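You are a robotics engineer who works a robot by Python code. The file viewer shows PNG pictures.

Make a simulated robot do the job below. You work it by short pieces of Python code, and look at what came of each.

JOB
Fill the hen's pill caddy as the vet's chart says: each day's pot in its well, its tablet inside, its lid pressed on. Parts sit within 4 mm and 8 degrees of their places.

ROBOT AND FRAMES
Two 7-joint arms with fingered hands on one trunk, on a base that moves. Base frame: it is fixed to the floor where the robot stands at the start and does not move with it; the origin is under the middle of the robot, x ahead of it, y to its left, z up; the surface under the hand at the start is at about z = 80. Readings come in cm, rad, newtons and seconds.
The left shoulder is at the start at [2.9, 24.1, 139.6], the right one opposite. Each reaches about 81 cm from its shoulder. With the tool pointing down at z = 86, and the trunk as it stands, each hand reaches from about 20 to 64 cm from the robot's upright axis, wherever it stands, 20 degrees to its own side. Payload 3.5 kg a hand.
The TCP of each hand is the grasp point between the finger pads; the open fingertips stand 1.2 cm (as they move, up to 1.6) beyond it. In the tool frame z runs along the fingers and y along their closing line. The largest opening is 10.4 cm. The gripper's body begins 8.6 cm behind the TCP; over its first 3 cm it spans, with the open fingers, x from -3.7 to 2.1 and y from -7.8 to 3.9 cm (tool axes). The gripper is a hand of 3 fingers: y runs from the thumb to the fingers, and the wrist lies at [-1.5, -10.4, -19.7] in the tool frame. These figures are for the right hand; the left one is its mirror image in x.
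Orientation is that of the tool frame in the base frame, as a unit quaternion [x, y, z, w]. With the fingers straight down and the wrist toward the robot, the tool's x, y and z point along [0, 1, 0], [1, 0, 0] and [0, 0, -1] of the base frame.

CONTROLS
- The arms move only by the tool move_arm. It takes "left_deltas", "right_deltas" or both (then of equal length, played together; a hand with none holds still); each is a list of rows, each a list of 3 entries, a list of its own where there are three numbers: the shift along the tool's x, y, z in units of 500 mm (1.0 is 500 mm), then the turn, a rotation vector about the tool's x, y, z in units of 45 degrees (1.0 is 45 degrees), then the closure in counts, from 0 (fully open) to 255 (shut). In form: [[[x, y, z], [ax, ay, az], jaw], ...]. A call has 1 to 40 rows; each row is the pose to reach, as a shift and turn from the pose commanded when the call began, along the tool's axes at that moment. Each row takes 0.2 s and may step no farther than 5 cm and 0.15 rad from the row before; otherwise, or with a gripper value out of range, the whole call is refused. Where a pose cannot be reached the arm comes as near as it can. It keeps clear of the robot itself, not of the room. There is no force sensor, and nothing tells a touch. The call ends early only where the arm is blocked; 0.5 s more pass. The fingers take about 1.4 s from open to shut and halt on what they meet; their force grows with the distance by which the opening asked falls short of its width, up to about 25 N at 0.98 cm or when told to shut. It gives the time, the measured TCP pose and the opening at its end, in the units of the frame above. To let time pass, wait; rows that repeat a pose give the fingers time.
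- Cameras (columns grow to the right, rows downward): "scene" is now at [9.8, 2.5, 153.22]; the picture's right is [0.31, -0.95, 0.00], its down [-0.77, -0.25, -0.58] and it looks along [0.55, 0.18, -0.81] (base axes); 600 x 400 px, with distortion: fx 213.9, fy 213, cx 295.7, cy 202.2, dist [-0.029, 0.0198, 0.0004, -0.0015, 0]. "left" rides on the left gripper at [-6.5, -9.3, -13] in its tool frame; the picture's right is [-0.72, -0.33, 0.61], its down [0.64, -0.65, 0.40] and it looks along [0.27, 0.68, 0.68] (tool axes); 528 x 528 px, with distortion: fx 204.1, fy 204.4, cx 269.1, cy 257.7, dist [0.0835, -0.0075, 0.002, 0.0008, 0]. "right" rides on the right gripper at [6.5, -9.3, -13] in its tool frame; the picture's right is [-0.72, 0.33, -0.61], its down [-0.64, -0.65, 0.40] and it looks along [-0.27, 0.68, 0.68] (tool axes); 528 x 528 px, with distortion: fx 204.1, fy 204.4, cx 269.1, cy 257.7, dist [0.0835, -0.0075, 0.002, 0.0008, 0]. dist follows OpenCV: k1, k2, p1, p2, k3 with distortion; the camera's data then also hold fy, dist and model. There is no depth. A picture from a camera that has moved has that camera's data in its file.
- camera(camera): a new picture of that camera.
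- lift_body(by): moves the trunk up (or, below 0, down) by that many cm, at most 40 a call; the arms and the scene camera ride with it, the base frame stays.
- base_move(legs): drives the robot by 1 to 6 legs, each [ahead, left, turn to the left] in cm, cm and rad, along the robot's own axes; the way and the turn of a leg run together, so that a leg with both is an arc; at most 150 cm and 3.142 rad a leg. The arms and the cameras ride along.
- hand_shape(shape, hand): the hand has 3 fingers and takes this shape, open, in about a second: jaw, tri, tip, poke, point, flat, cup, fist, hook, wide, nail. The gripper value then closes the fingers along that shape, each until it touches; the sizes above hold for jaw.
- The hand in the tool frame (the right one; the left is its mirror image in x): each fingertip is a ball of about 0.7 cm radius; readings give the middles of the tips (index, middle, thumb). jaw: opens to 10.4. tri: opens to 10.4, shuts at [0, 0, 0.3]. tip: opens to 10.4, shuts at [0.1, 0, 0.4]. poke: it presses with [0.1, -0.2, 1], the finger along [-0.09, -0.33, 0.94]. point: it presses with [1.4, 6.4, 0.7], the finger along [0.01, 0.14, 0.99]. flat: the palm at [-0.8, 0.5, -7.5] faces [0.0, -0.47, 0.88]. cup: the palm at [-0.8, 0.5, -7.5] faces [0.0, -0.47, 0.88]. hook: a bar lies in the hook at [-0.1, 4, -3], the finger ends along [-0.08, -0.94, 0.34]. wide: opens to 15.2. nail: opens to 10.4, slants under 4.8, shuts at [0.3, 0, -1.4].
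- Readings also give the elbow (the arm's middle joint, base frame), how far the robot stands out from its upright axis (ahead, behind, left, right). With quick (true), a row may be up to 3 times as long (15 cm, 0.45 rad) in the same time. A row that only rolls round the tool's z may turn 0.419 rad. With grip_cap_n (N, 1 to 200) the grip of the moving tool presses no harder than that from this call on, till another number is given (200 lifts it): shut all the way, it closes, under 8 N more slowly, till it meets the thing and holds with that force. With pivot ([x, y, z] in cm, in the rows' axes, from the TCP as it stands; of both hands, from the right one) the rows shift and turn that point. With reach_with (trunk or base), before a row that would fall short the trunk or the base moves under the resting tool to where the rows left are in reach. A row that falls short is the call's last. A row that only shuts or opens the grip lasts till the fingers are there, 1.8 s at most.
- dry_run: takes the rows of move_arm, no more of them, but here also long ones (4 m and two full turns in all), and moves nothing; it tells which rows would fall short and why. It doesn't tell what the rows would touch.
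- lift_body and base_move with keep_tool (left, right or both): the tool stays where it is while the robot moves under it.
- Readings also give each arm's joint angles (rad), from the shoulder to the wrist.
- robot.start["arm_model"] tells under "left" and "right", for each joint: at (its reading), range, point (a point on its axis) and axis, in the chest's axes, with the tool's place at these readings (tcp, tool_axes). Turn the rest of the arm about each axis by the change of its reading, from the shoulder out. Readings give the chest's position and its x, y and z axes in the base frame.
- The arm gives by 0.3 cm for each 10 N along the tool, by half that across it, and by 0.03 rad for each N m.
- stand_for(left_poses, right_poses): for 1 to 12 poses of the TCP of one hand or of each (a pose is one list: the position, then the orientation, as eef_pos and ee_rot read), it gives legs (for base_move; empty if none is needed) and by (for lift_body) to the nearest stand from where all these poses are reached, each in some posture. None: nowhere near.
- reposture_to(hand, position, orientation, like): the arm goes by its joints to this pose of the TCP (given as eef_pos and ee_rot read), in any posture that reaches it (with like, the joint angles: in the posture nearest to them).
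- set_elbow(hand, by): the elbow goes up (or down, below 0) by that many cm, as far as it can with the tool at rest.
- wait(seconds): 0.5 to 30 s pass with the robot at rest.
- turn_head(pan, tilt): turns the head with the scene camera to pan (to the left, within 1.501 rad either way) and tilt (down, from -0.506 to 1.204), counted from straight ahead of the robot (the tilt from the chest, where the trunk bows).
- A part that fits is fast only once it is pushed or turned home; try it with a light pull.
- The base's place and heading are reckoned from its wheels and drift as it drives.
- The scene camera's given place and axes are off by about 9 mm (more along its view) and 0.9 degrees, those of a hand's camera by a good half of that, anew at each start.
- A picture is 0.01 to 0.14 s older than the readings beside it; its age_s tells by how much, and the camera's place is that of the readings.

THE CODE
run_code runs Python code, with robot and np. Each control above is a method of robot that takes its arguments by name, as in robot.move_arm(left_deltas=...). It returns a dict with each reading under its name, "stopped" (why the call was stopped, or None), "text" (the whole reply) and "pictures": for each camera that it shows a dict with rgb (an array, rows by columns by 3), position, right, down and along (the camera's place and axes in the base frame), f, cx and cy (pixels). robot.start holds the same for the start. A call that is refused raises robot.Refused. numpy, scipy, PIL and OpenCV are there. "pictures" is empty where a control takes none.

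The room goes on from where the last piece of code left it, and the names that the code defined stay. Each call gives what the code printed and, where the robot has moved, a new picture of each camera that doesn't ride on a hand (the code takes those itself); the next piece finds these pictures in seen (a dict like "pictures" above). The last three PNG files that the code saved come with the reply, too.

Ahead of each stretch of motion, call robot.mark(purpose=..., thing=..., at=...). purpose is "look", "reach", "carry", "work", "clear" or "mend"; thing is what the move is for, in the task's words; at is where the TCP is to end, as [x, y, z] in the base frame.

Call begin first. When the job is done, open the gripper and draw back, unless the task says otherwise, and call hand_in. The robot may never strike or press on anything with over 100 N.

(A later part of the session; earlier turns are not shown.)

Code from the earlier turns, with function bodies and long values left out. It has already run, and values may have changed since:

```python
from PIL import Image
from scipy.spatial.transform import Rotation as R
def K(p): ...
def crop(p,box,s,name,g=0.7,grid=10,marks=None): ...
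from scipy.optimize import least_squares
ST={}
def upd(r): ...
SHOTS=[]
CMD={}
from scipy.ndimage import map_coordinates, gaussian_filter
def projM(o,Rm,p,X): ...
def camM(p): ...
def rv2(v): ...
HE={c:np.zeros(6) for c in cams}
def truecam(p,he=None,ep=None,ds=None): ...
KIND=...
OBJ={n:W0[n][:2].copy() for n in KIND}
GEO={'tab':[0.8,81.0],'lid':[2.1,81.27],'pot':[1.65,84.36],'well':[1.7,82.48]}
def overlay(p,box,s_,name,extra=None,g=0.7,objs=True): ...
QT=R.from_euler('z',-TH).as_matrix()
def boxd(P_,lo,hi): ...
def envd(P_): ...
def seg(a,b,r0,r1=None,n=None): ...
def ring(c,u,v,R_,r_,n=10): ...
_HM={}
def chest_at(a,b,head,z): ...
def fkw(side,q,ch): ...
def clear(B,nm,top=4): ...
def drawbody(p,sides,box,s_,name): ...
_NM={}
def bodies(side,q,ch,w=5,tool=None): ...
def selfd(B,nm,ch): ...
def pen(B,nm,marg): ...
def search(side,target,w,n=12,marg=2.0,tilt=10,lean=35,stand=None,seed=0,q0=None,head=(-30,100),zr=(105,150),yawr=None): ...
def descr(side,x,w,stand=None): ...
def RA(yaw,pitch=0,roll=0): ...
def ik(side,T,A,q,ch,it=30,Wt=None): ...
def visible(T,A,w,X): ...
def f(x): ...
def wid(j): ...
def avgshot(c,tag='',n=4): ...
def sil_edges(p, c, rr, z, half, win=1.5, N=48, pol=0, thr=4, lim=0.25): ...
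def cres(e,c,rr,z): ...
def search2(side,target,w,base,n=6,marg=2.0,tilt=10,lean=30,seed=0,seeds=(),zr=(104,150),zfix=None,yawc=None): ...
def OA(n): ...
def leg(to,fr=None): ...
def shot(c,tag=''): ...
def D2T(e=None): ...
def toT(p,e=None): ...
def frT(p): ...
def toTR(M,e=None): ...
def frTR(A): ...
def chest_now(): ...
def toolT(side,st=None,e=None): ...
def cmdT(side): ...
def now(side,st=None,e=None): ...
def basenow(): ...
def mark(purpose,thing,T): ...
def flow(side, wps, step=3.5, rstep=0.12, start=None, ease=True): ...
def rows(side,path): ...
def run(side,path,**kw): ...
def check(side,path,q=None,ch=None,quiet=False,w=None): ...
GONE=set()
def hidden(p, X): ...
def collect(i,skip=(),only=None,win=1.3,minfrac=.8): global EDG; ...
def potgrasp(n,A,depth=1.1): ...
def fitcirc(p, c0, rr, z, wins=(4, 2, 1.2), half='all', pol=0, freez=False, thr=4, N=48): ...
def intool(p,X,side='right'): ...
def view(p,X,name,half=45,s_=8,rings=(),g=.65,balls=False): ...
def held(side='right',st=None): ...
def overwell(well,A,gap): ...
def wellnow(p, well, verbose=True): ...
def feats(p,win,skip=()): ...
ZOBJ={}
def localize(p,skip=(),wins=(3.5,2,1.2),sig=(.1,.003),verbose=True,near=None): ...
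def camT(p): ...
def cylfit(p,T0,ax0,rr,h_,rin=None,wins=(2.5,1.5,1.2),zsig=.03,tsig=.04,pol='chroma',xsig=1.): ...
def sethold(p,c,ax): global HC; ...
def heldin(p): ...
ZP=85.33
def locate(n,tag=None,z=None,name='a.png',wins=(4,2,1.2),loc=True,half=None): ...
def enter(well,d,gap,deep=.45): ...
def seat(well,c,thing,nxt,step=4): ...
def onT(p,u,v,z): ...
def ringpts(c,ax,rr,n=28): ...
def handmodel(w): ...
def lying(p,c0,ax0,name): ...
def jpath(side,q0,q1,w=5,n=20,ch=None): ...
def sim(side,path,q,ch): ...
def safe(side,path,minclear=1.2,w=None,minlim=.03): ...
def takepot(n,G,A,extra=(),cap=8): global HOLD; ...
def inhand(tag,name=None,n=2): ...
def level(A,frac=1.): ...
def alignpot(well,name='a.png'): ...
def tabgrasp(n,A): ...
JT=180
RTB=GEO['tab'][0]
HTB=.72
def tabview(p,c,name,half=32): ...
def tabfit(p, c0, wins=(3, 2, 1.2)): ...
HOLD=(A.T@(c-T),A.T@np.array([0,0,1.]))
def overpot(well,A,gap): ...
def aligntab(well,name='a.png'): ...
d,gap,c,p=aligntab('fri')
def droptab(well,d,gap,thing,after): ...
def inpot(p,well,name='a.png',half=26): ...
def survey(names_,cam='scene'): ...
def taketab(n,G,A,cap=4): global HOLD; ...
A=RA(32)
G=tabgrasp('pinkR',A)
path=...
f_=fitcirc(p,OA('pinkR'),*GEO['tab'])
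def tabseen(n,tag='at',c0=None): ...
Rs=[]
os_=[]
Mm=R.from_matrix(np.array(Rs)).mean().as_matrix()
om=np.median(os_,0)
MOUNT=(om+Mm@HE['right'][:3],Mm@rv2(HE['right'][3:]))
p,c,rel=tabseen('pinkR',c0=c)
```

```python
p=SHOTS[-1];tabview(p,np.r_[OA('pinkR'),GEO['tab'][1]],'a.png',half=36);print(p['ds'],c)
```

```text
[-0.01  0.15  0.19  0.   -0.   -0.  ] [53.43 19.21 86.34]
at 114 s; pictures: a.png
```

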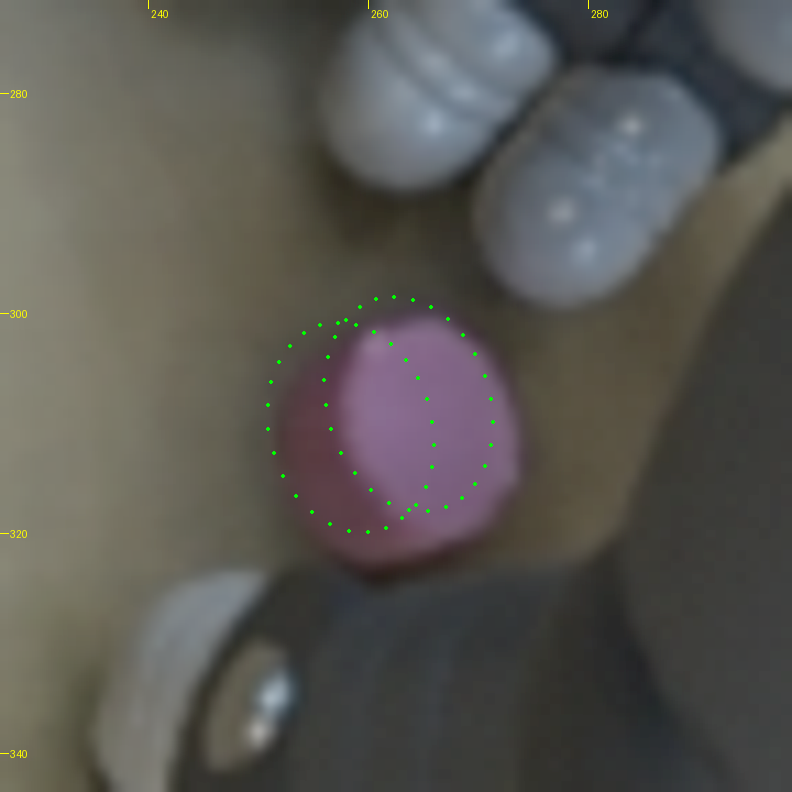

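```python
def tabseen(n,tag='at',c0=None,p=None):
    p=p or avgshot('right',n+' '+tag,2);localize(p,skip=[n],near=OA(n),verbose=False);f_=fitcirc(p,OA(n) if c0 is None else c0,*GEO['tab'],wins=(5,2.5,1.2))
    OBJ[n]=(QT.T@f_[0])[:2];o,M=camT(p)
    rel=MOUNT[0]+MOUNT[1]@(M.T@(f_[0]-o));print(n,f_,'in tool',rel,'ds',p['ds'][:3]);tabview(p,f_[0],'a.png');return p,f_[0],rel
TREL=np.array([-.08,-.1,.27])
p,c,rel=tabseen('pinkR',p=p)
T,A=cmdT('right');G=T+A@(rel-TREL);print(G,G-T)
run('right',[(G,A,JT)])
p,c,rel=tabseen('pinkR')
taketab('pinkR',G,A)
```

```text
pinkR (array([ 64.83, -27.53,  80.88]), 28, 0.1) in tool [-0.6  -0.16  0.41] ds [-0.01  0.15  0.19]
[ 64.86 -27.63  81.04] [ 0.22 -0.47 -0.14]
t 114.5 at [ 64.93 -27.24  81.24] err [0.07 0.4  0.2 ] rot [-0.22 -0.13  0.21] w 3.06 el [ 42.8 -53.  116. ] chest 123.89
pinkR (array([ 64.84, -27.53,  80.88]), 30, 0.1) in tool [-0.41 -0.18  0.39] ds [0.01 0.14 0.13]
t 115.2 at [ 64.97 -27.28  81.22] err [0.11 0.35 0.18] rot [-0.28 -0.23  0.21] w 1.51 el [ 42.9 -53.  115.9] chest 123.88
[-0.02  0.04  0.1 ] [[0.59, 1.76, 0.54], [-1.09, 1.4, 0.42], [0.02, -1.58, 0.27]]
t 116.1 at [ 64.71 -27.47  82.21] err [-0.14  0.16 -0.13] rot [-0.41 -0.01 -0.05] w 0.5 el [ 42.8 -53.4 116.8] chest 123.88
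shift [0.04 0.08 0.  ] 11 0.17 in tool [ 0.1  -0.11  0.49] [[0.59, 0.74, 0.34], [-1.09, 1.0, 0.52], [0.11, -1.29, 0.27]]
at 116 s; pictures: scene, a.png, b.png, c.png
```

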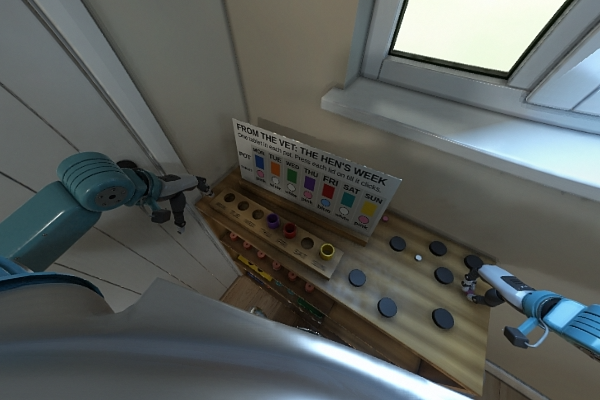

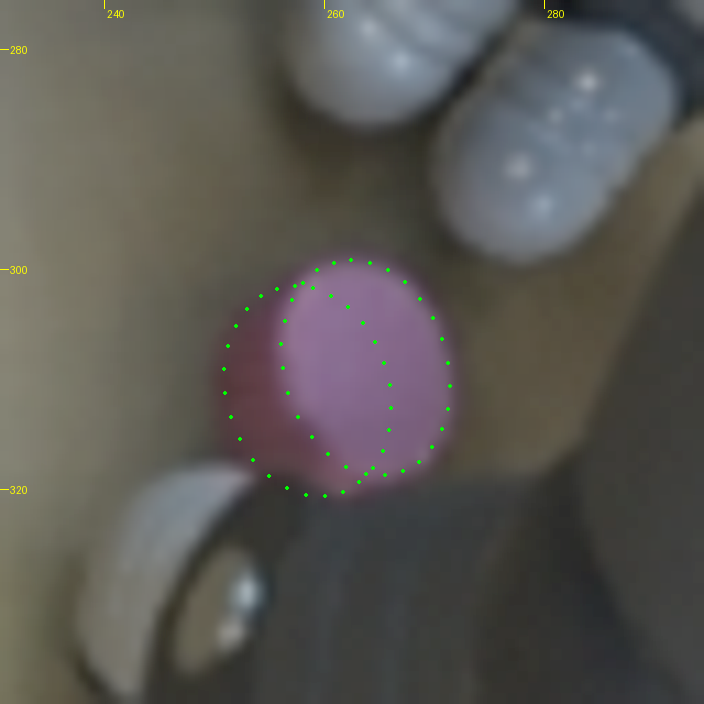

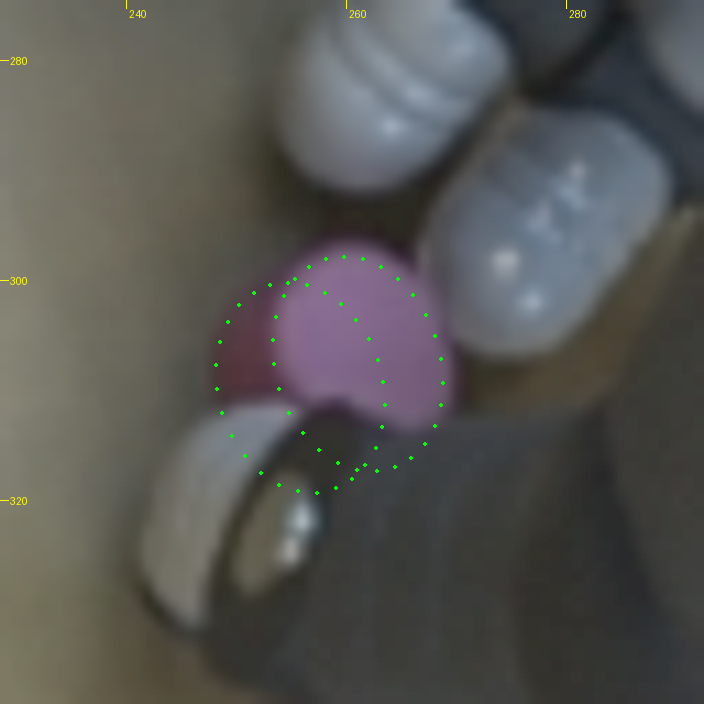

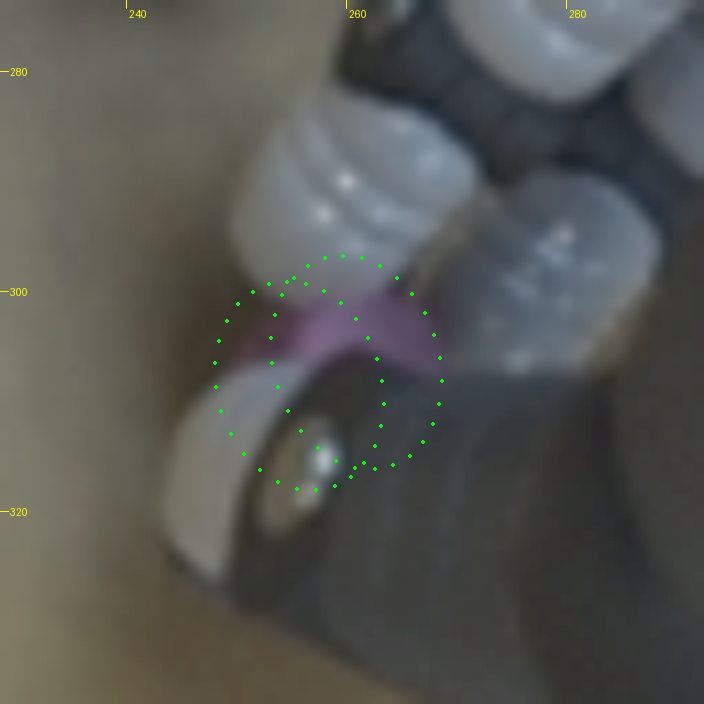

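```python
pA=[q for q in SHOTS if q['tag']=='blue lifted'][0];pB=[q for q in SHOTS if q['tag']=='tab over fri'][0]
p=avgshot('right','pinkR rest',4);ps=avgshot('scene','pinkR rest',4)
ims=[np.array(Image.fromarray(np.clip((q['g'][275:335,235:295]/255.)**.55*255,0,255).astype(np.uint8)).resize((480,480),Image.BICUBIC)) for q in(pA,pB,p)]
Image.fromarray(np.hstack(ims)).save('a.png');crop(ps,(440,260,510,320),12,'b.png')
```

```text
at 116 s; pictures: a.png, b.png
```

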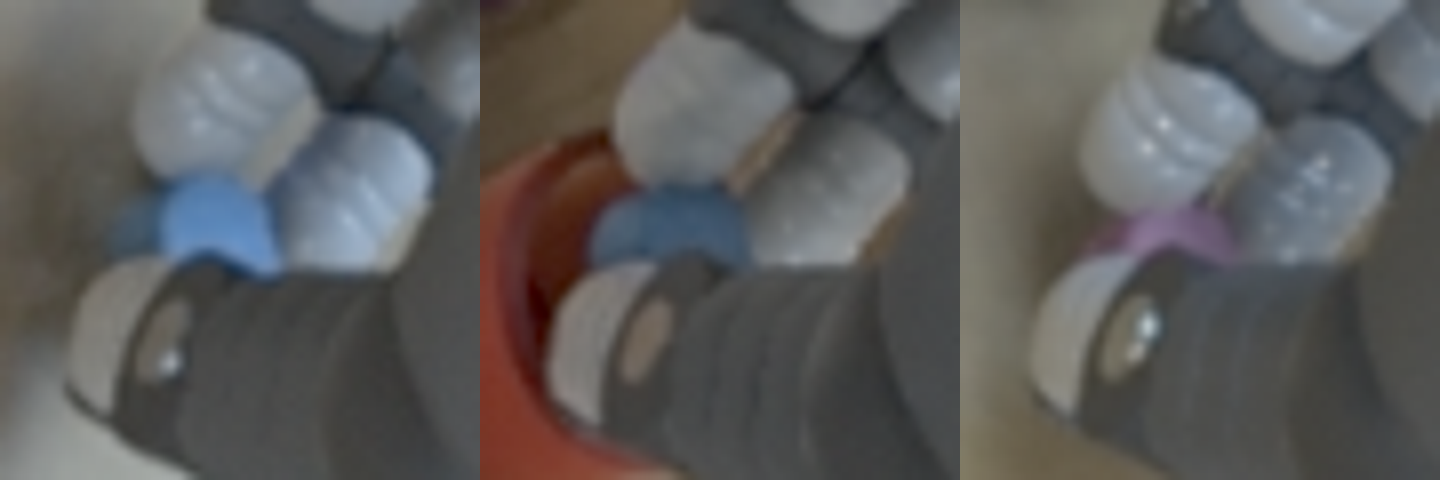

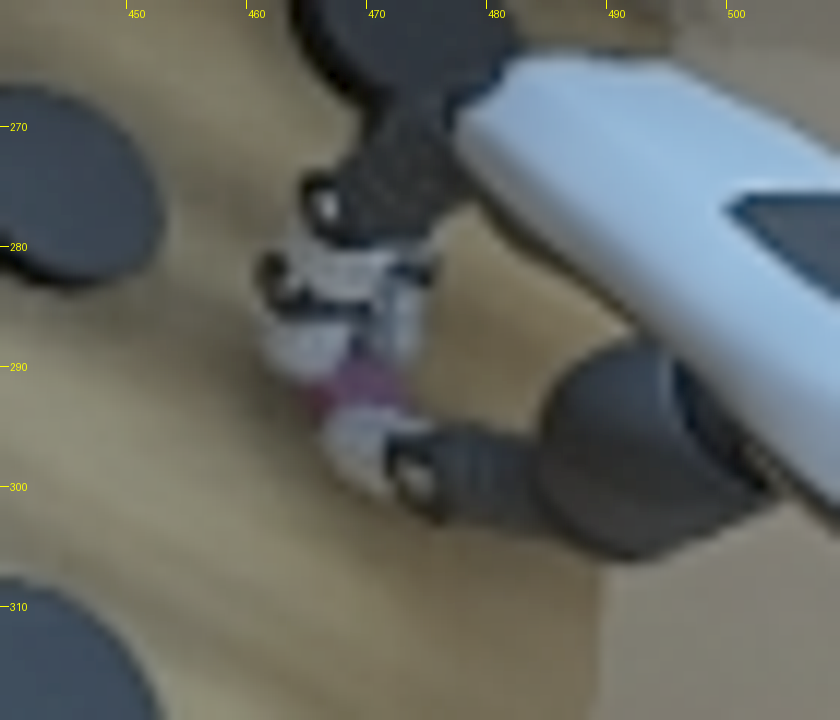

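```python
T,A=cmdT('right');T1=T.copy();T1[2]=81.5
run('right',[((T+T1)/2,A,255),(T1,A,255),(T1,A,185),(T1+[0,0,1.2],A,170),(T1+[0,0,2.6],A,150)])
GONE.discard('pinkR')
r=upd(robot.hand_shape(shape='nail',hand='right'));CMD['right'][2]=0;print(ST['right_fingertips'],ST['right_gripper_width'],ST['right_shape'],toolT('right')[0]-cmdT('right')[0])
T,A=cmdT('right')
run('right',[(T,A,185)]);print(ST['right_fingertips'])
p,c,rel=tabseen('pinkR');view(p,c+[0,0,1.5],'b.png',half=60,s_=8,balls=True)
ps=avgshot('scene','nail',3);crop(ps,(430,240,530,330),10,'c.png')
```

```text
t 118.6 at [ 64.81 -27.4   84.05] err [-0.04  0.23 -0.05] rot [-0.28 -0.23  0.21] w 4.08 el [ 42.8 -53.7 118.3] chest 123.88
[[-0.03, 5.4, 0.42], [-0.95, -0.41, -4.23], [-0.01, -5.91, 0.22]] 9.44 nail [-0.03  0.23 -0.06]
t 121.9 at [ 64.83 -27.42  84.04] err [-0.03  0.22 -0.06] rot [-0.41 -0.01  0.06] w 2.96 el [ 42.8 -53.7 118.3] chest 123.88
[[0.16, 2.14, -1.34], [-0.87, -0.39, -4.74], [0.27, -2.26, -1.5]]
pinkR (array([ 64.88, -27.86,  80.88]), 27, 0.11) in tool [-0.42 -0.21  3.29] ds [-0.05  0.08  0.07]
at 122 s; pictures: scene, a.png, b.png, c.png
```

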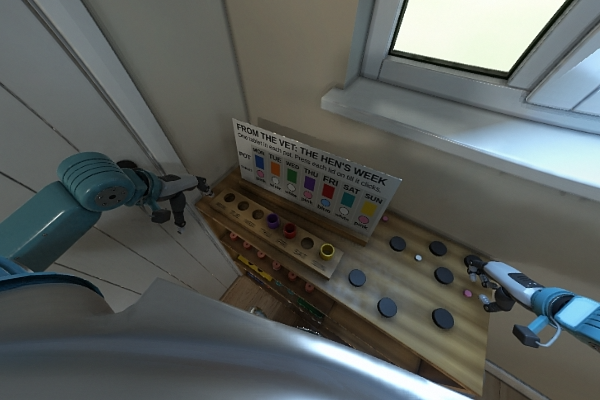

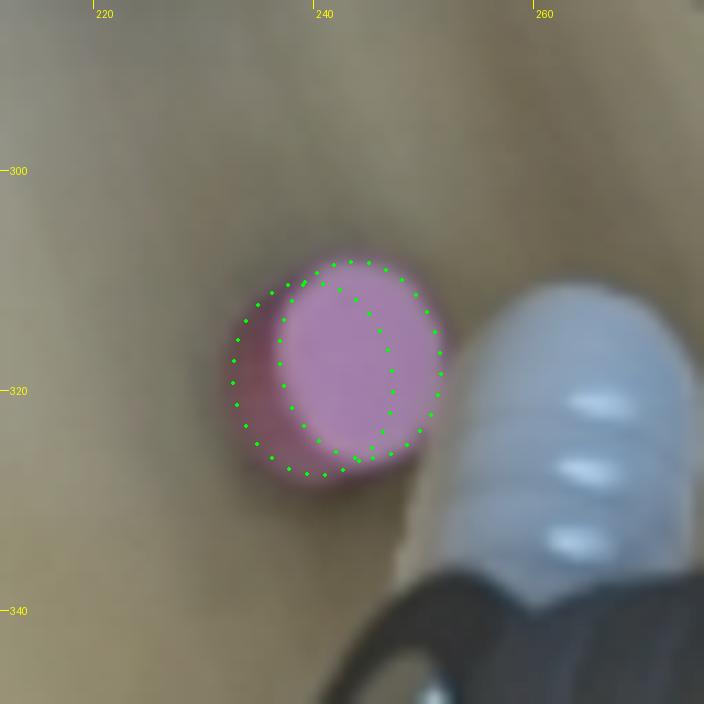

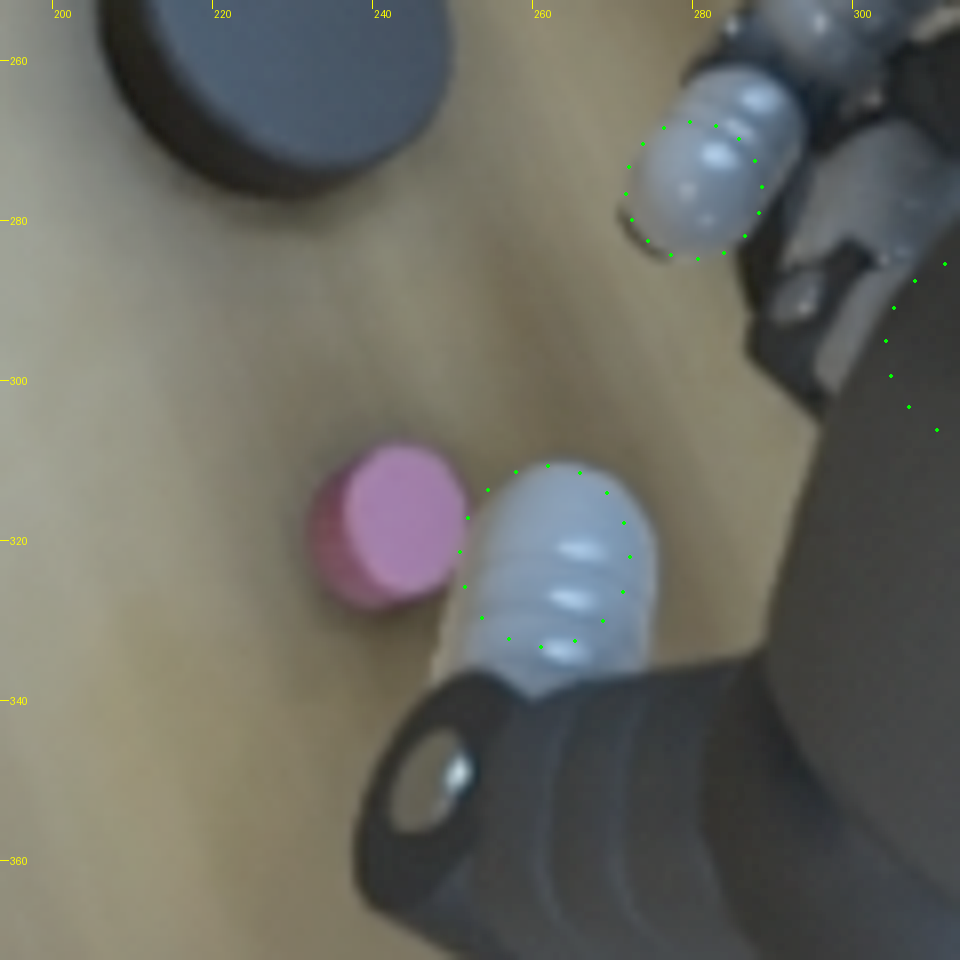

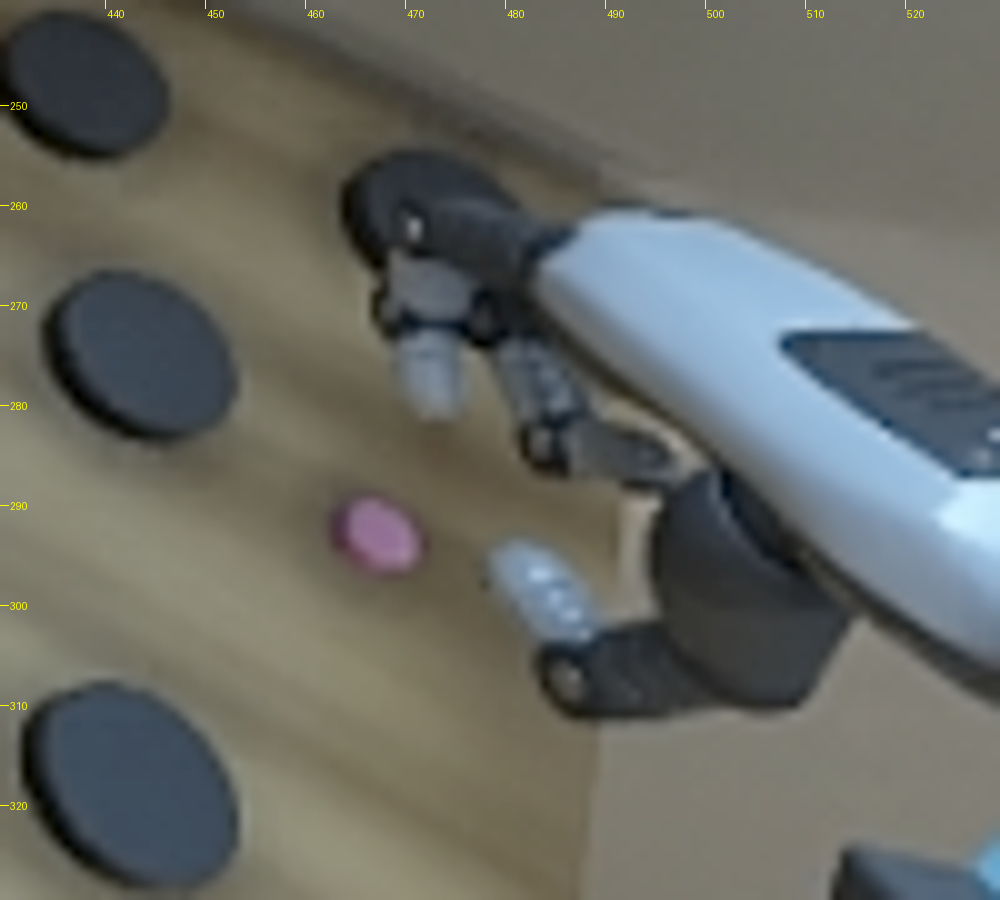

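```python
NREL=np.array([.25,-.05,-1.58])
T,A=cmdT('right');X=T+A@rel       # tablet top, in commanded coordinates
A=A@rv2([np.radians(-2),0,0]);print('tip heights',(A@np.array([.16,2.14,-1.34]))[2],(A@np.array([.27,-2.26,-1.5]))[2])
G=X-A@NREL
run('right',flow('right',[(G+[0,0,2],A,185),(G+[0,0,.6],A,185)],step=1.6))
p,c,rel=tabseen('pinkR');print(ST['right_fingertips'])
```

```text
tip heights 1.4138686311489392 1.4202133779809902
t 123.1 at [ 65.16 -28.    79.74] err [ 0.03  0.26 -0.09] rot [-0.27 -0.04 -0.05] w 2.95 el [ 42.8 -53.  115.7] chest 123.9
pinkR (array([ 64.9 , -27.86,  80.88]), 48, 0.27) in tool [ 0.18 -0.05 -0.94] ds [-0.02  0.08  0.09]
[[0.14, 2.16, -1.44], [-0.87, -0.39, -4.74], [0.27, -2.26, -1.5]]
at 123 s; pictures: scene, a.png
```

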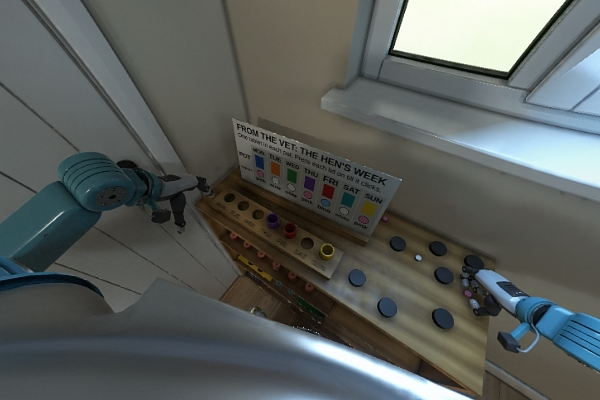

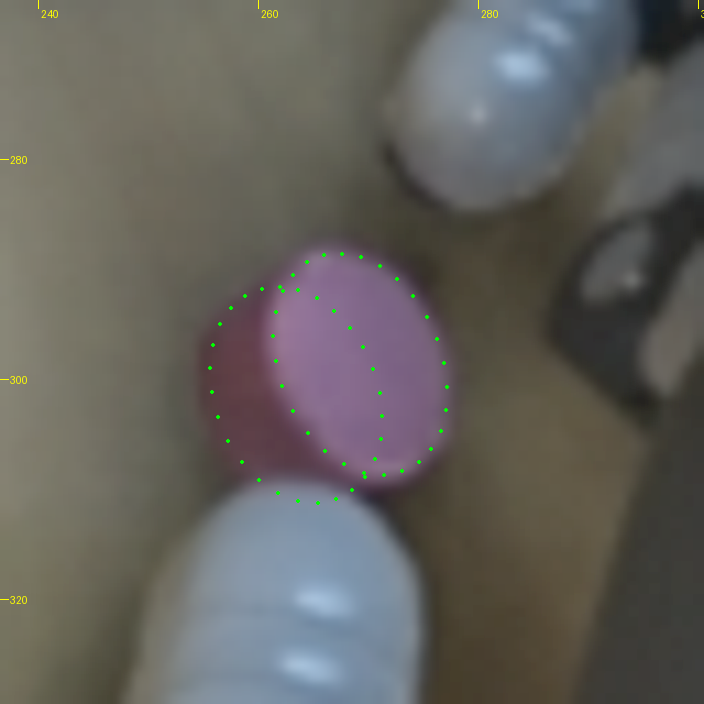

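```python
RTB=.8
T,A=cmdT('right');G=T+A@(rel-NREL)
run('right',[((T+G)/2,A,185),(G,A,185),(G,A,255)],grip_cap_n=5);print(ST['right_fingertips'])
p=avgshot('right','nail closed',2);localize(p,skip=['pinkR'],verbose=False);c=np.r_[OA('pinkR'),GEO['tab'][1]];tabview(p,c,'a.png');sethold(p,c,np.array([0,0,1.]));GONE.add('pinkR')
run('right',[(G+[0,0,.8],A,255),(G+[0,0,1.6],A,255)]);print(ST['right_fingertips'])
p=avgshot('right','nail lifted',2);localize(p,verbose=False);tabview(p,heldin(p)[0],'b.png')
ps=avgshot('scene','nail',3);crop(ps,(440,260,510,320),12,'c.png')
```

```text
t 124.6 at [ 65.19 -28.03  79.28] err [0.02 0.27 0.08] rot [-0.34 -0.14  0.2 ] w 1.38 el [ 42.6 -53.  115.6] chest 123.9
[[0.28, 1.1, -1.33], [-0.87, -0.39, -4.74], [0.12, -1.67, -1.47]]
t 125.5 at [ 65.1  -28.01  80.6 ] err [-0.08  0.3  -0.2 ] rot [-0.43 -0.08  0.2 ] w 1.04 el [ 42.5 -53.3 116.4] chest 123.89
[[0.27, 1.09, -1.32], [-0.97, -0.42, -5.29], [0.2, -1.46, -1.49]]
at 126 s; pictures: scene, a.png, b.png, c.png
```

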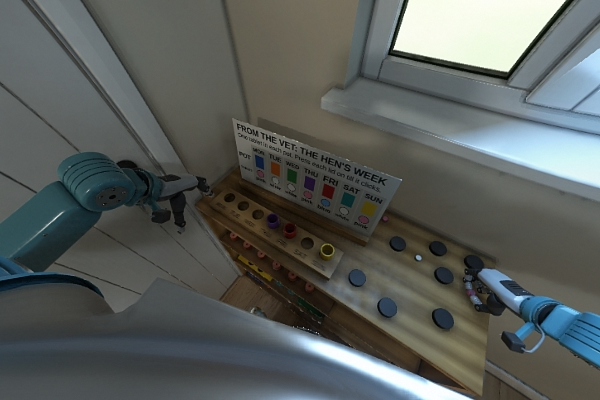

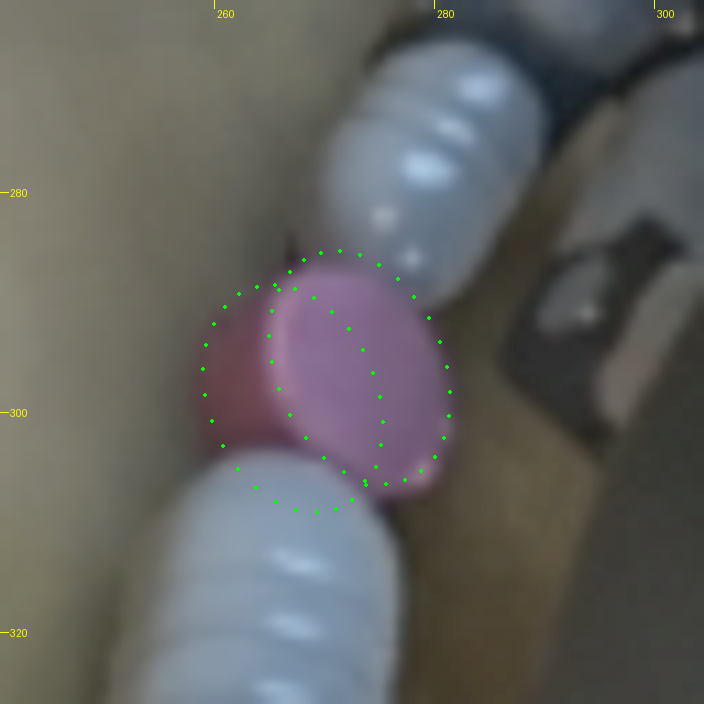

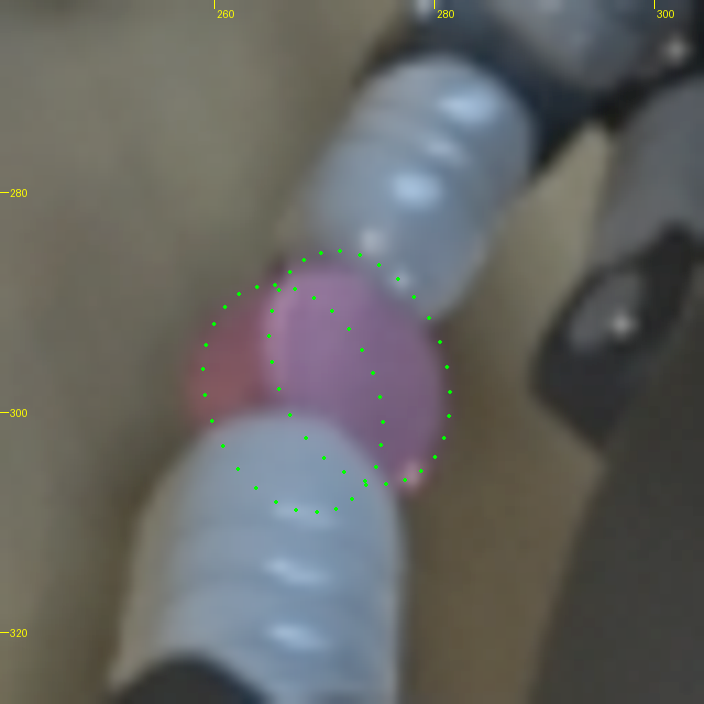

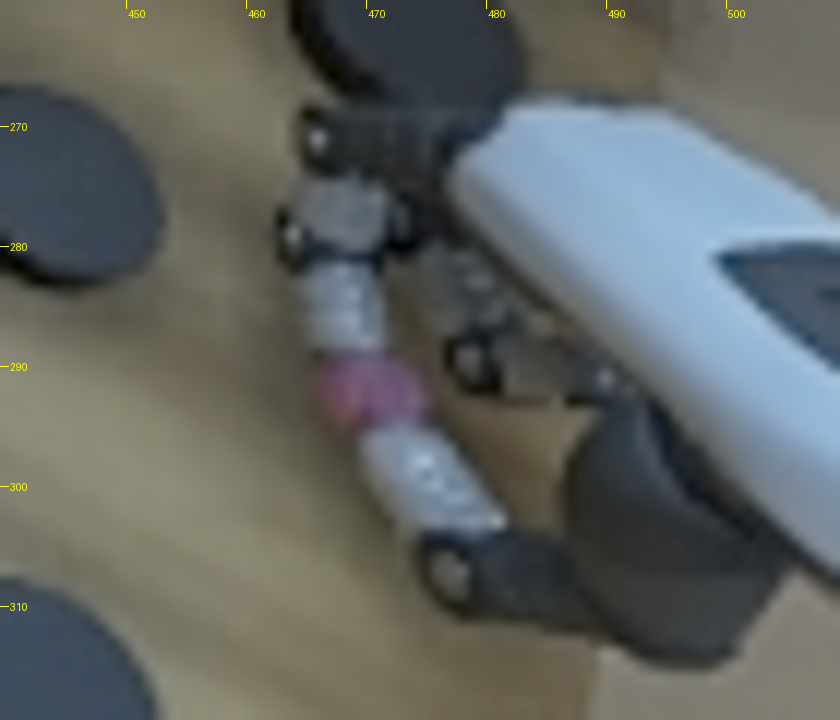

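```python
_hmj=handmodel;SHAPE='nail'
def handmodel(w):
    if SHAPE!='nail': return _hmj(w)
    w=round(min(max(w,0),4.8),1)
    if ('nail',w) in _HM: return _HM['nail',w]
    H,nm=_hmj(w);nm=np.array(nm);k=np.isin(nm,['palm','flange','cam']);ty=w/2+.7
    parts=[('index',seg([1.3,3.2,-7.3],[.9,4.3+ty*.5,-3.8],1.,.9,5)),('index',seg([.9,4.3+ty*.5,-3.8],[.5,ty+1.4,-2.1],.9,.85,3)[1:]),('tip',seg([.5,ty+1.4,-2.1],[.22,ty,-1.38],.8,.7,3)[1:]),
           ('middle',seg([-1.7,3.2,-7.3],[-1.4,2.6,-3.0],1.,.9,5)),('middle',seg([-1.4,2.6,-3.0],[-.9,-.4,-4.8],.9,.75,4)[1:]),
           ('thumb',seg([.5,-2.6,-8.5],[.7,-3.4-ty*.4,-5.2],1.7,1.2,4)),('thumb',seg([.7,-3.4-ty*.4,-5.2],[.5,-ty-2.1,-2.5],1.2,1.,4)[1:]),('tip',seg([.5,-ty-2.1,-2.5],[.25,-ty,-1.48],.85,.7,3)[1:])]
    _HM['nail',w]=(np.concatenate([p for n,p in parts]+[H[k]]),sum([[n]*len(p) for n,p in parts],[])+list(nm[k]));return _HM['nail',w]
_NM.clear()
_b=bodies
def bodies(side,q,ch,w=5,tool=None):
    global SHAPE
    sv=SHAPE
    if side=='left': SHAPE='jaw'
    _NM.clear();out=_b(side,q,ch,w,tool);SHAPE=sv;return out
def tabfit(p,c0,wins=(2.5,1.5,1.2)):
    o,M=camT(p);c=np.array(c0,float);A=cmdT('right')[1]
    for win in wins:
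        e=sil_edges(p,(QT.T@c)[:2],RTB,c[2],'all',win=win,N=48,thr=5)
        oo,d,w,E=e;X=oo+d*((c[2]-oo[2])/d[:,2])[:,None];rel=(X@QT.T-c)@A;k=(rel[:,1]>-.15) if SHAPE!='nail' else (np.abs(rel[:,0])>.35)&((rel[:,1]>-.2)|(rel[:,0]<0))
        e=(oo,d[k],w[k],E[k]);so=least_squares(lambda x:cres(e,x,RTB,c[2]),(QT.T@c)[:2],loss='cauchy',f_scale=.4);c[:2]=(QT@np.r_[so.x,0])[:2]
    return c,int(k.sum()),round(float(np.median(np.abs(so.fun))),2)
drawbody(ps,['right'],(440,240,530,330),10,'b.png')
c0=heldin(p)[0];c,n_,r_=tabfit(p,c0);print(c-c0,n_,r_);sethold(p,c,np.array([0,0,1.]))
def relc(): return MOUNT[0]+MOUNT[1]@HC[0]
HOLD=(relc(),np.array([0,0,-1.]));print(HOLD[0])
T,A=cmdT('right');A2=RA(50,-2);H=overpot('thu',A2,.55)
path=flow('right',[(T+[-.8,1.5,2.6],A,255),([57.5,-10,86.6],RA(42,-2),255),([53.8,5,87.2],A2,255),(H+[0,-5,1.8],A2,255),(H+[0,-.5,.8],A2,255),(H,A2,255)],step=3.4);safe('right',path,w=1)
mark('carry','pink tablet',overpot('thu',A2,.15));run('right',path)
d,gap,c,p=aligntab('thu')
```

```text
[-0.14 -0.06  0.  ] 25 0.29
[ 0.24 -0.14 -1.43]
19 rows; [('index-chart', (5.8, 7)), ('middle-foot', (5.9, 18)), ('middle-chart', (6.2, 18)), ('index-foot', (6.4, 18))] lim 0.15 (4, 6) ikerr 0.0 self 0.9 q [ 0.86 -0.2  -1.34  1.34  0.2  -1.22  0.84] el [ 48.2 -12.4 103. ]
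t 129.8 at [53.73 25.28 84.88] err [ 0.02  0.19 -0.3 ] rot [-0.09  0.02 -0.15] w 1.04 el [ 50.5 -11.8 105.6] chest 123.88
ds [ 0.14 -0.12  0.01] moved [0.06 0.05 0.  ] 23 0.24 pot [53.41 25.09] (array([53.37, 25.08, 85.33]), 19, 0.18) corr [-0.15 -0.1 ] gap 0.26 1.04
at 130 s; pictures: scene, b.png, a.png
```

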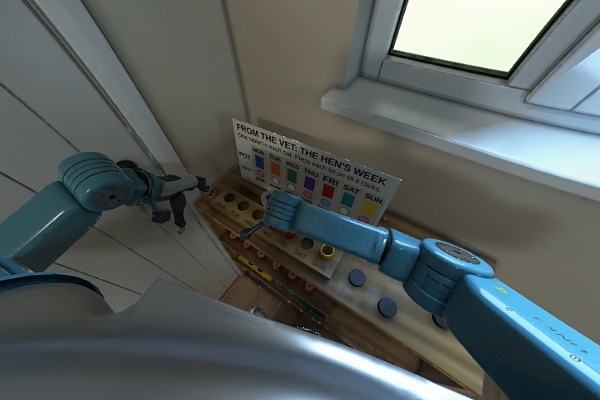

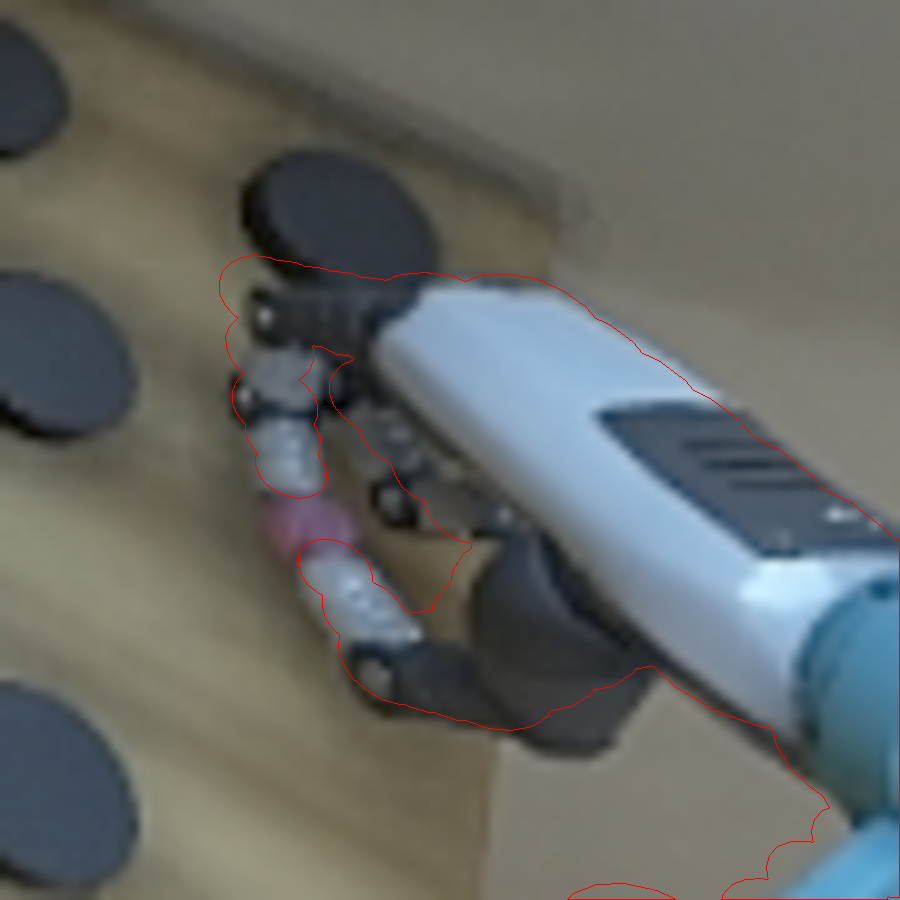

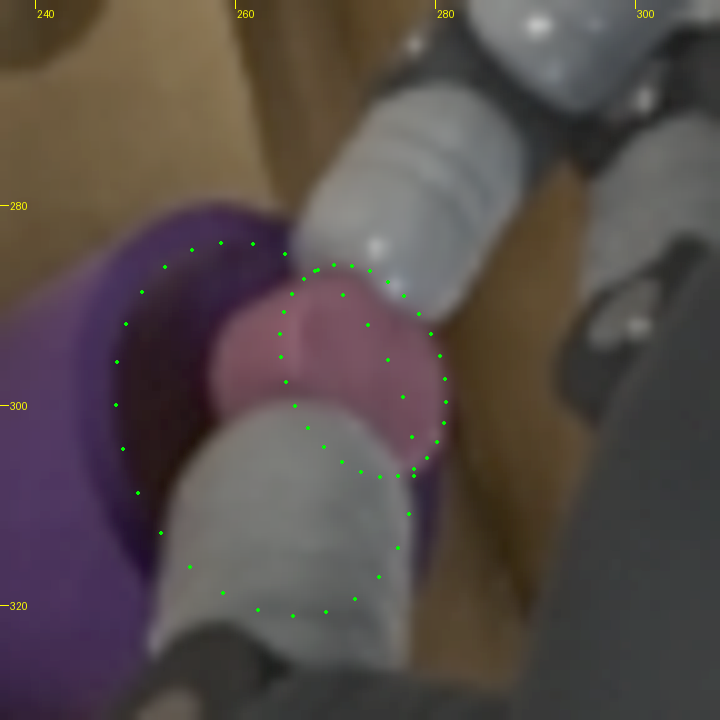

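```python
def droptab(well,d,gap,thing,after,jo=195):
    T,A=cmdT('right');T=T+[d[0],d[1],-(gap-.12)]
    run('right',[(T,A,255),(T,A,255),(T,A,jo),(T,A,jo)])
    mark('clear',thing,after[-1][0])
    path=flow('right',[(T+[0,0,1.5],A,188)]+after,step=3.2);safe('right',path);run('right',path)
droptab('thu',d,gap,'pink tablet',[([55.5,26.5,94],RA(80),185)])
p=avgshot('right','thu inside',6);localize(p,near=OA('thu'),verbose=False);inpot(p,'thu');inpot(p,'fri','b.png')
```

```text
t 131.7 at [53.67 25.26 84.77] err [ 0.11  0.28 -0.27] rot [ 0.07  0.08 -0.03] w 2.49 el [ 50.9 -12.  105.4] chest 123.88
6 rows; [('middle-chart', (6.4, 5)), ('index-chart', (6.6, 0)), ('palm-chart', (6.6, 5)), ('index-foot', (7.1, 0))] lim 0.23 (2, 0) ikerr 0.0 self 2.0 q [ 1.24 -0.16 -1.38  1.3   0.91 -1.06  0.29] el [ 54.9 -12.  111.8]
t 133.9 at [55.55 26.68 93.65] err [ 0.05  0.18 -0.35] rot [-0.11  0.02 -0.14] w 2.74 el [ 55.8 -11.9 114.4] chest 123.87
thu view angle 21.0
fri view angle 15.0
at 134 s; pictures: scene, a.png, b.png
```

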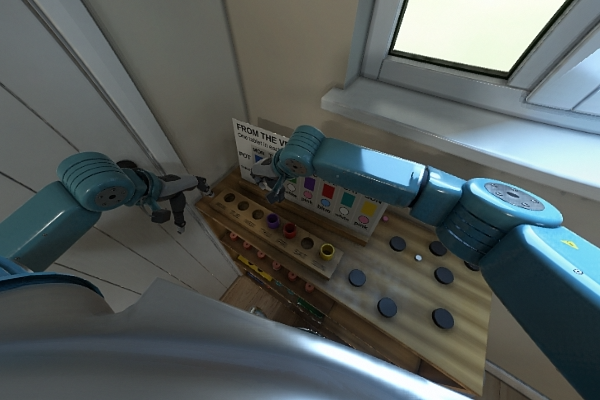

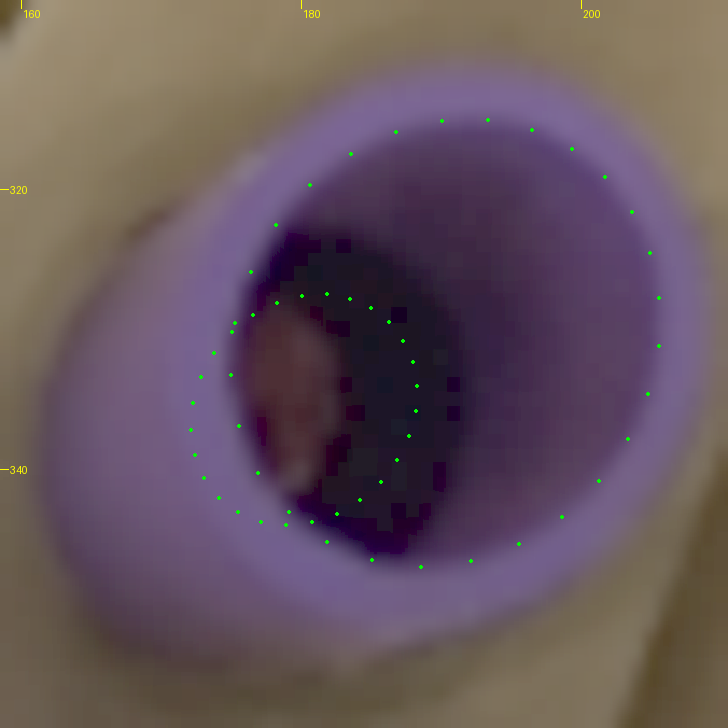

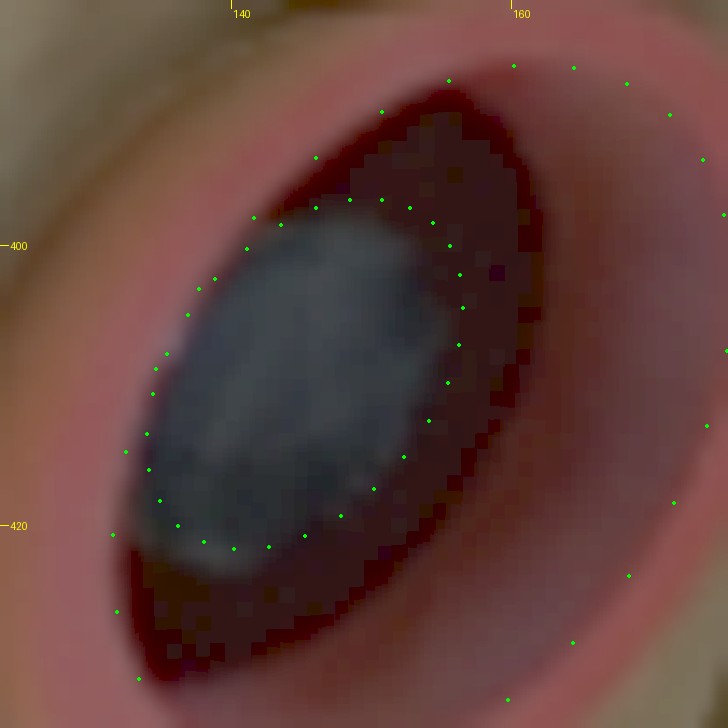

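```python
ZTB=ZP-4+.3+HTB
def tabin(p,well,name=None):
    # offset of the tablet from the pot's axis: best match of a bright disc inside the visible floor
    n='p_'+well;o,M=camT(p);f_=fitcirc(p,OA(n),GEO['pot'][0],ZP,wins=(2,1.2));c=f_[0][:2] if f_ else OA(n)
    g=np.arange(-1.45,1.46,.05);XX,YY=np.meshgrid(g,g);X=np.c_[XX.ravel()+c[0],YY.ravel()+c[1],np.full(XX.size,ZTB)]
    d=X-o;Xr=o+d*((ZP-o[2])/d[:,2])[:,None];Xf=o+d*((ZTB-HTB-o[2])/d[:,2])[:,None]
    k=(np.linalg.norm(Xr[:,:2]-c,axis=1)<1.28)&(np.linalg.norm(Xf[:,:2]-c,axis=1)<1.33)
    uv=projM(o,M,p,X[k]);I=np.stack([map_coordinates(p['g'][...,j],[uv[:,1],uv[:,0]],order=1) for j in range(3)],1).sum(1);Pk=X[k,:2]-c;best=(-9,None)
    for dx in np.arange(-.7,.71,.04):
        for dy in np.arange(-.7,.71,.04):
            if dx*dx+dy*dy>.5: continue
            m=np.clip((RTB-np.linalg.norm(Pk-[dx,dy],axis=1))/.15+.5,0,1)
            if m.std()>.05:
                cc=np.corrcoef(m,I)[0,1]
                if cc>best[0]: best=(cc,np.array([dx,dy]))
    ang=np.degrees(np.arctan2(np.linalg.norm(o[:2]-c),o[2]-ZP));print(well,'tablet offset',best[1],'=',round(float(np.linalg.norm(best[1])),2),'match',round(best[0],2),'view',round(ang))
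    if name: view(p,np.r_[c,ZP-1.5],name,half=26,s_=14,g=.45,rings=[(c,GEO['pot'][0],ZP),(c+best[1],RTB,ZTB)])
    return best[1]
OFF={'thu':tabin(p,'thu'),'fri':tabin(p,'fri')};tabin([q for q in SHOTS if q['tag']=='fri inside'][0],'fri')
T=cmdT('right')[0];A=RA(76,-2);G=np.r_[OA('pinkF'),GEO['tab'][1]]-A@NREL
path=flow('right',[([55.5,2,90],RA(76),185),([62,-11,85.5],A,185),([72.5,-7,82.5],A,185),(G+[0,-.2,1.9],A,185),(G+[0,0,.65],A,185)],step=4);safe('right',path,w=2.9)
mark('reach','pink tablet',G);run('right',path)
p,c,rel=tabseen('pinkF');print(ST['right_fingertips'],clear(*now('right')[:2]))
```

```text
thu tablet offset [-0.54 -0.22] = 0.58 match 0.96 view 21
fri tablet offset [-0.26 -0.1 ] = 0.28 match 0.85 view 15
fri tablet offset [-0.14 -0.1 ] = 0.17 match 0.85 view 19
16 rows; [('middle-wall', (1.3, 15)), ('wrist-wall', (1.4, 15)), ('flange-wall', (1.4, 15)), ('palm-wall', (1.5, 15))] lim 0.31 (4, 7) ikerr 0.0 self 4.8 q [ 1.23  0.56 -1.68  1.21  1.75 -0.51 -0.64] el [ 58.  -32.9 111.9]
t 138.2 at [75.06 -2.22 79.88] err [-0.06  0.24 -0.08] rot [-0.25  0.16 -0.04] w 2.74 el [ 58.1 -32.9 111.4] chest 123.85
pinkF (array([74.83, -2.44, 80.88]), 38, 0.18) in tool [ 0.22 -0.23 -1.1 ] ds [-0.04 -0.01 -0.02]
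[[0.21, 2.1, -1.33], [-0.94, -0.44, -4.67], [0.22, -2.2, -1.51]] [(('index', 'table'), 1.2), (('thumb', 'table'), 1.3), (('wrist', 'wall'), 1.4), (('middle', 'wall'), 1.4)]
at 138 s; pictures: scene, a.png
```

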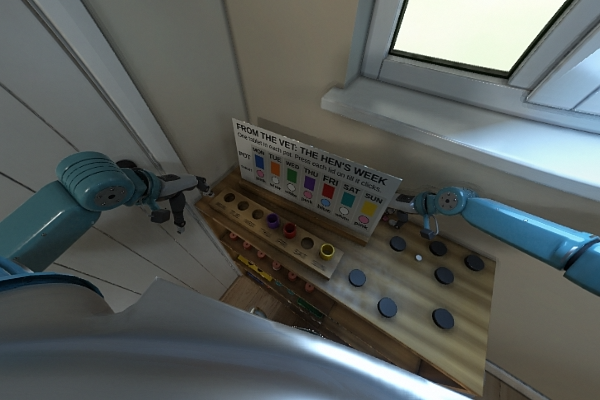

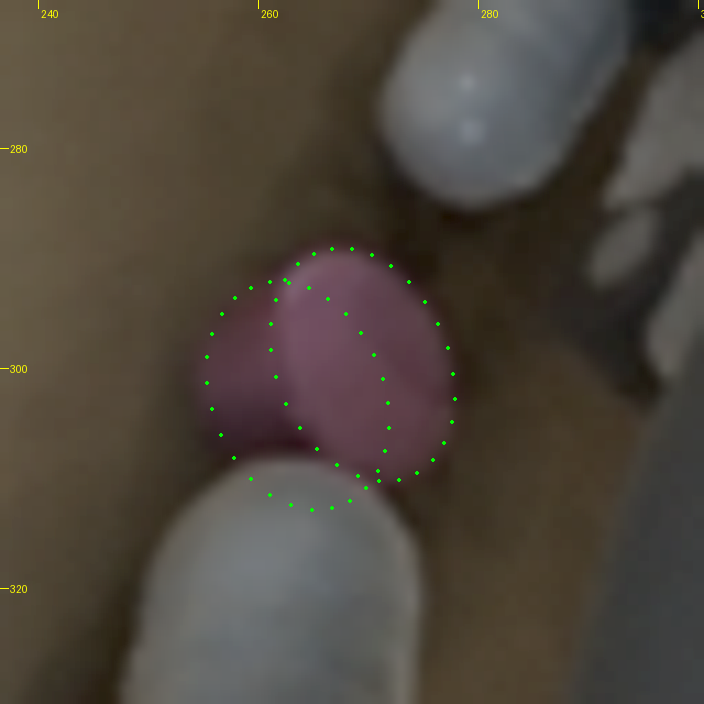

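```python
pslot=p
def nailtake(n,rel,cap=5,lift=((0,0,.8),(0,0,1.6))):
    global HOLD
    T,A=cmdT('right');G=T+A@(rel-NREL);j=CMD['right'][2]
    run('right',[((T+G)/2,A,j),(G,A,j),(G,A,255)],grip_cap_n=cap);print(ST['right_fingertips'])
    p=avgshot('right',n+' closed',2);localize(p,skip=[n],verbose=False);c=np.r_[OA(n),GEO['tab'][1]];tabview(p,c,'a.png');sethold(p,c,np.array([0,0,1.]));GONE.add(n)
    run('right',[(G+np.array(l),A,255) for l in lift]);print(ST['right_fingertips'])
    p=avgshot('right',n+' lifted',3);localize(p,verbose=False);c0=heldin(p)[0];tabview(p,c0,'b.png')
    c,n_,r_=tabfit(p,c0);sethold(p,c,np.array([0,0,1.]));HOLD=(relc(),A.T@np.array([0,0,1.]));print('shift',c-c0,n_,r_,'in tool',HOLD[0])
nailtake('pinkF',rel)
overlay(pslot,(200,60,360,260),6,'c.png',g=.5)
```

```text
t 140.4 at [75.04 -2.65 79.28] err [-0.07 -0.02 -0.19] rot [-0.25  0.16 -0.04] w 1.21 el [ 58.3 -32.7 111. ] chest 123.85
[[0.48, 1.3, -1.4], [-0.93, -0.31, -5.21], [0.28, -1.4, -1.65]]
t 141.2 at [75.12 -2.49 80.92] err [ 0.02  0.14 -0.15] rot [-0.25  0.16 -0.04] w 1.08 el [ 58.1 -33.6 111.9] chest 123.85
[[0.3, 1.25, -1.27], [-0.93, -0.39, -5.63], [0.29, -1.35, -1.54]]
shift [-0.11 -0.16  0.  ] 20 0.15 in tool [ 0.25 -0.1  -1.43]
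at 141 s; pictures: scene, a.png, b.png, c.png
```

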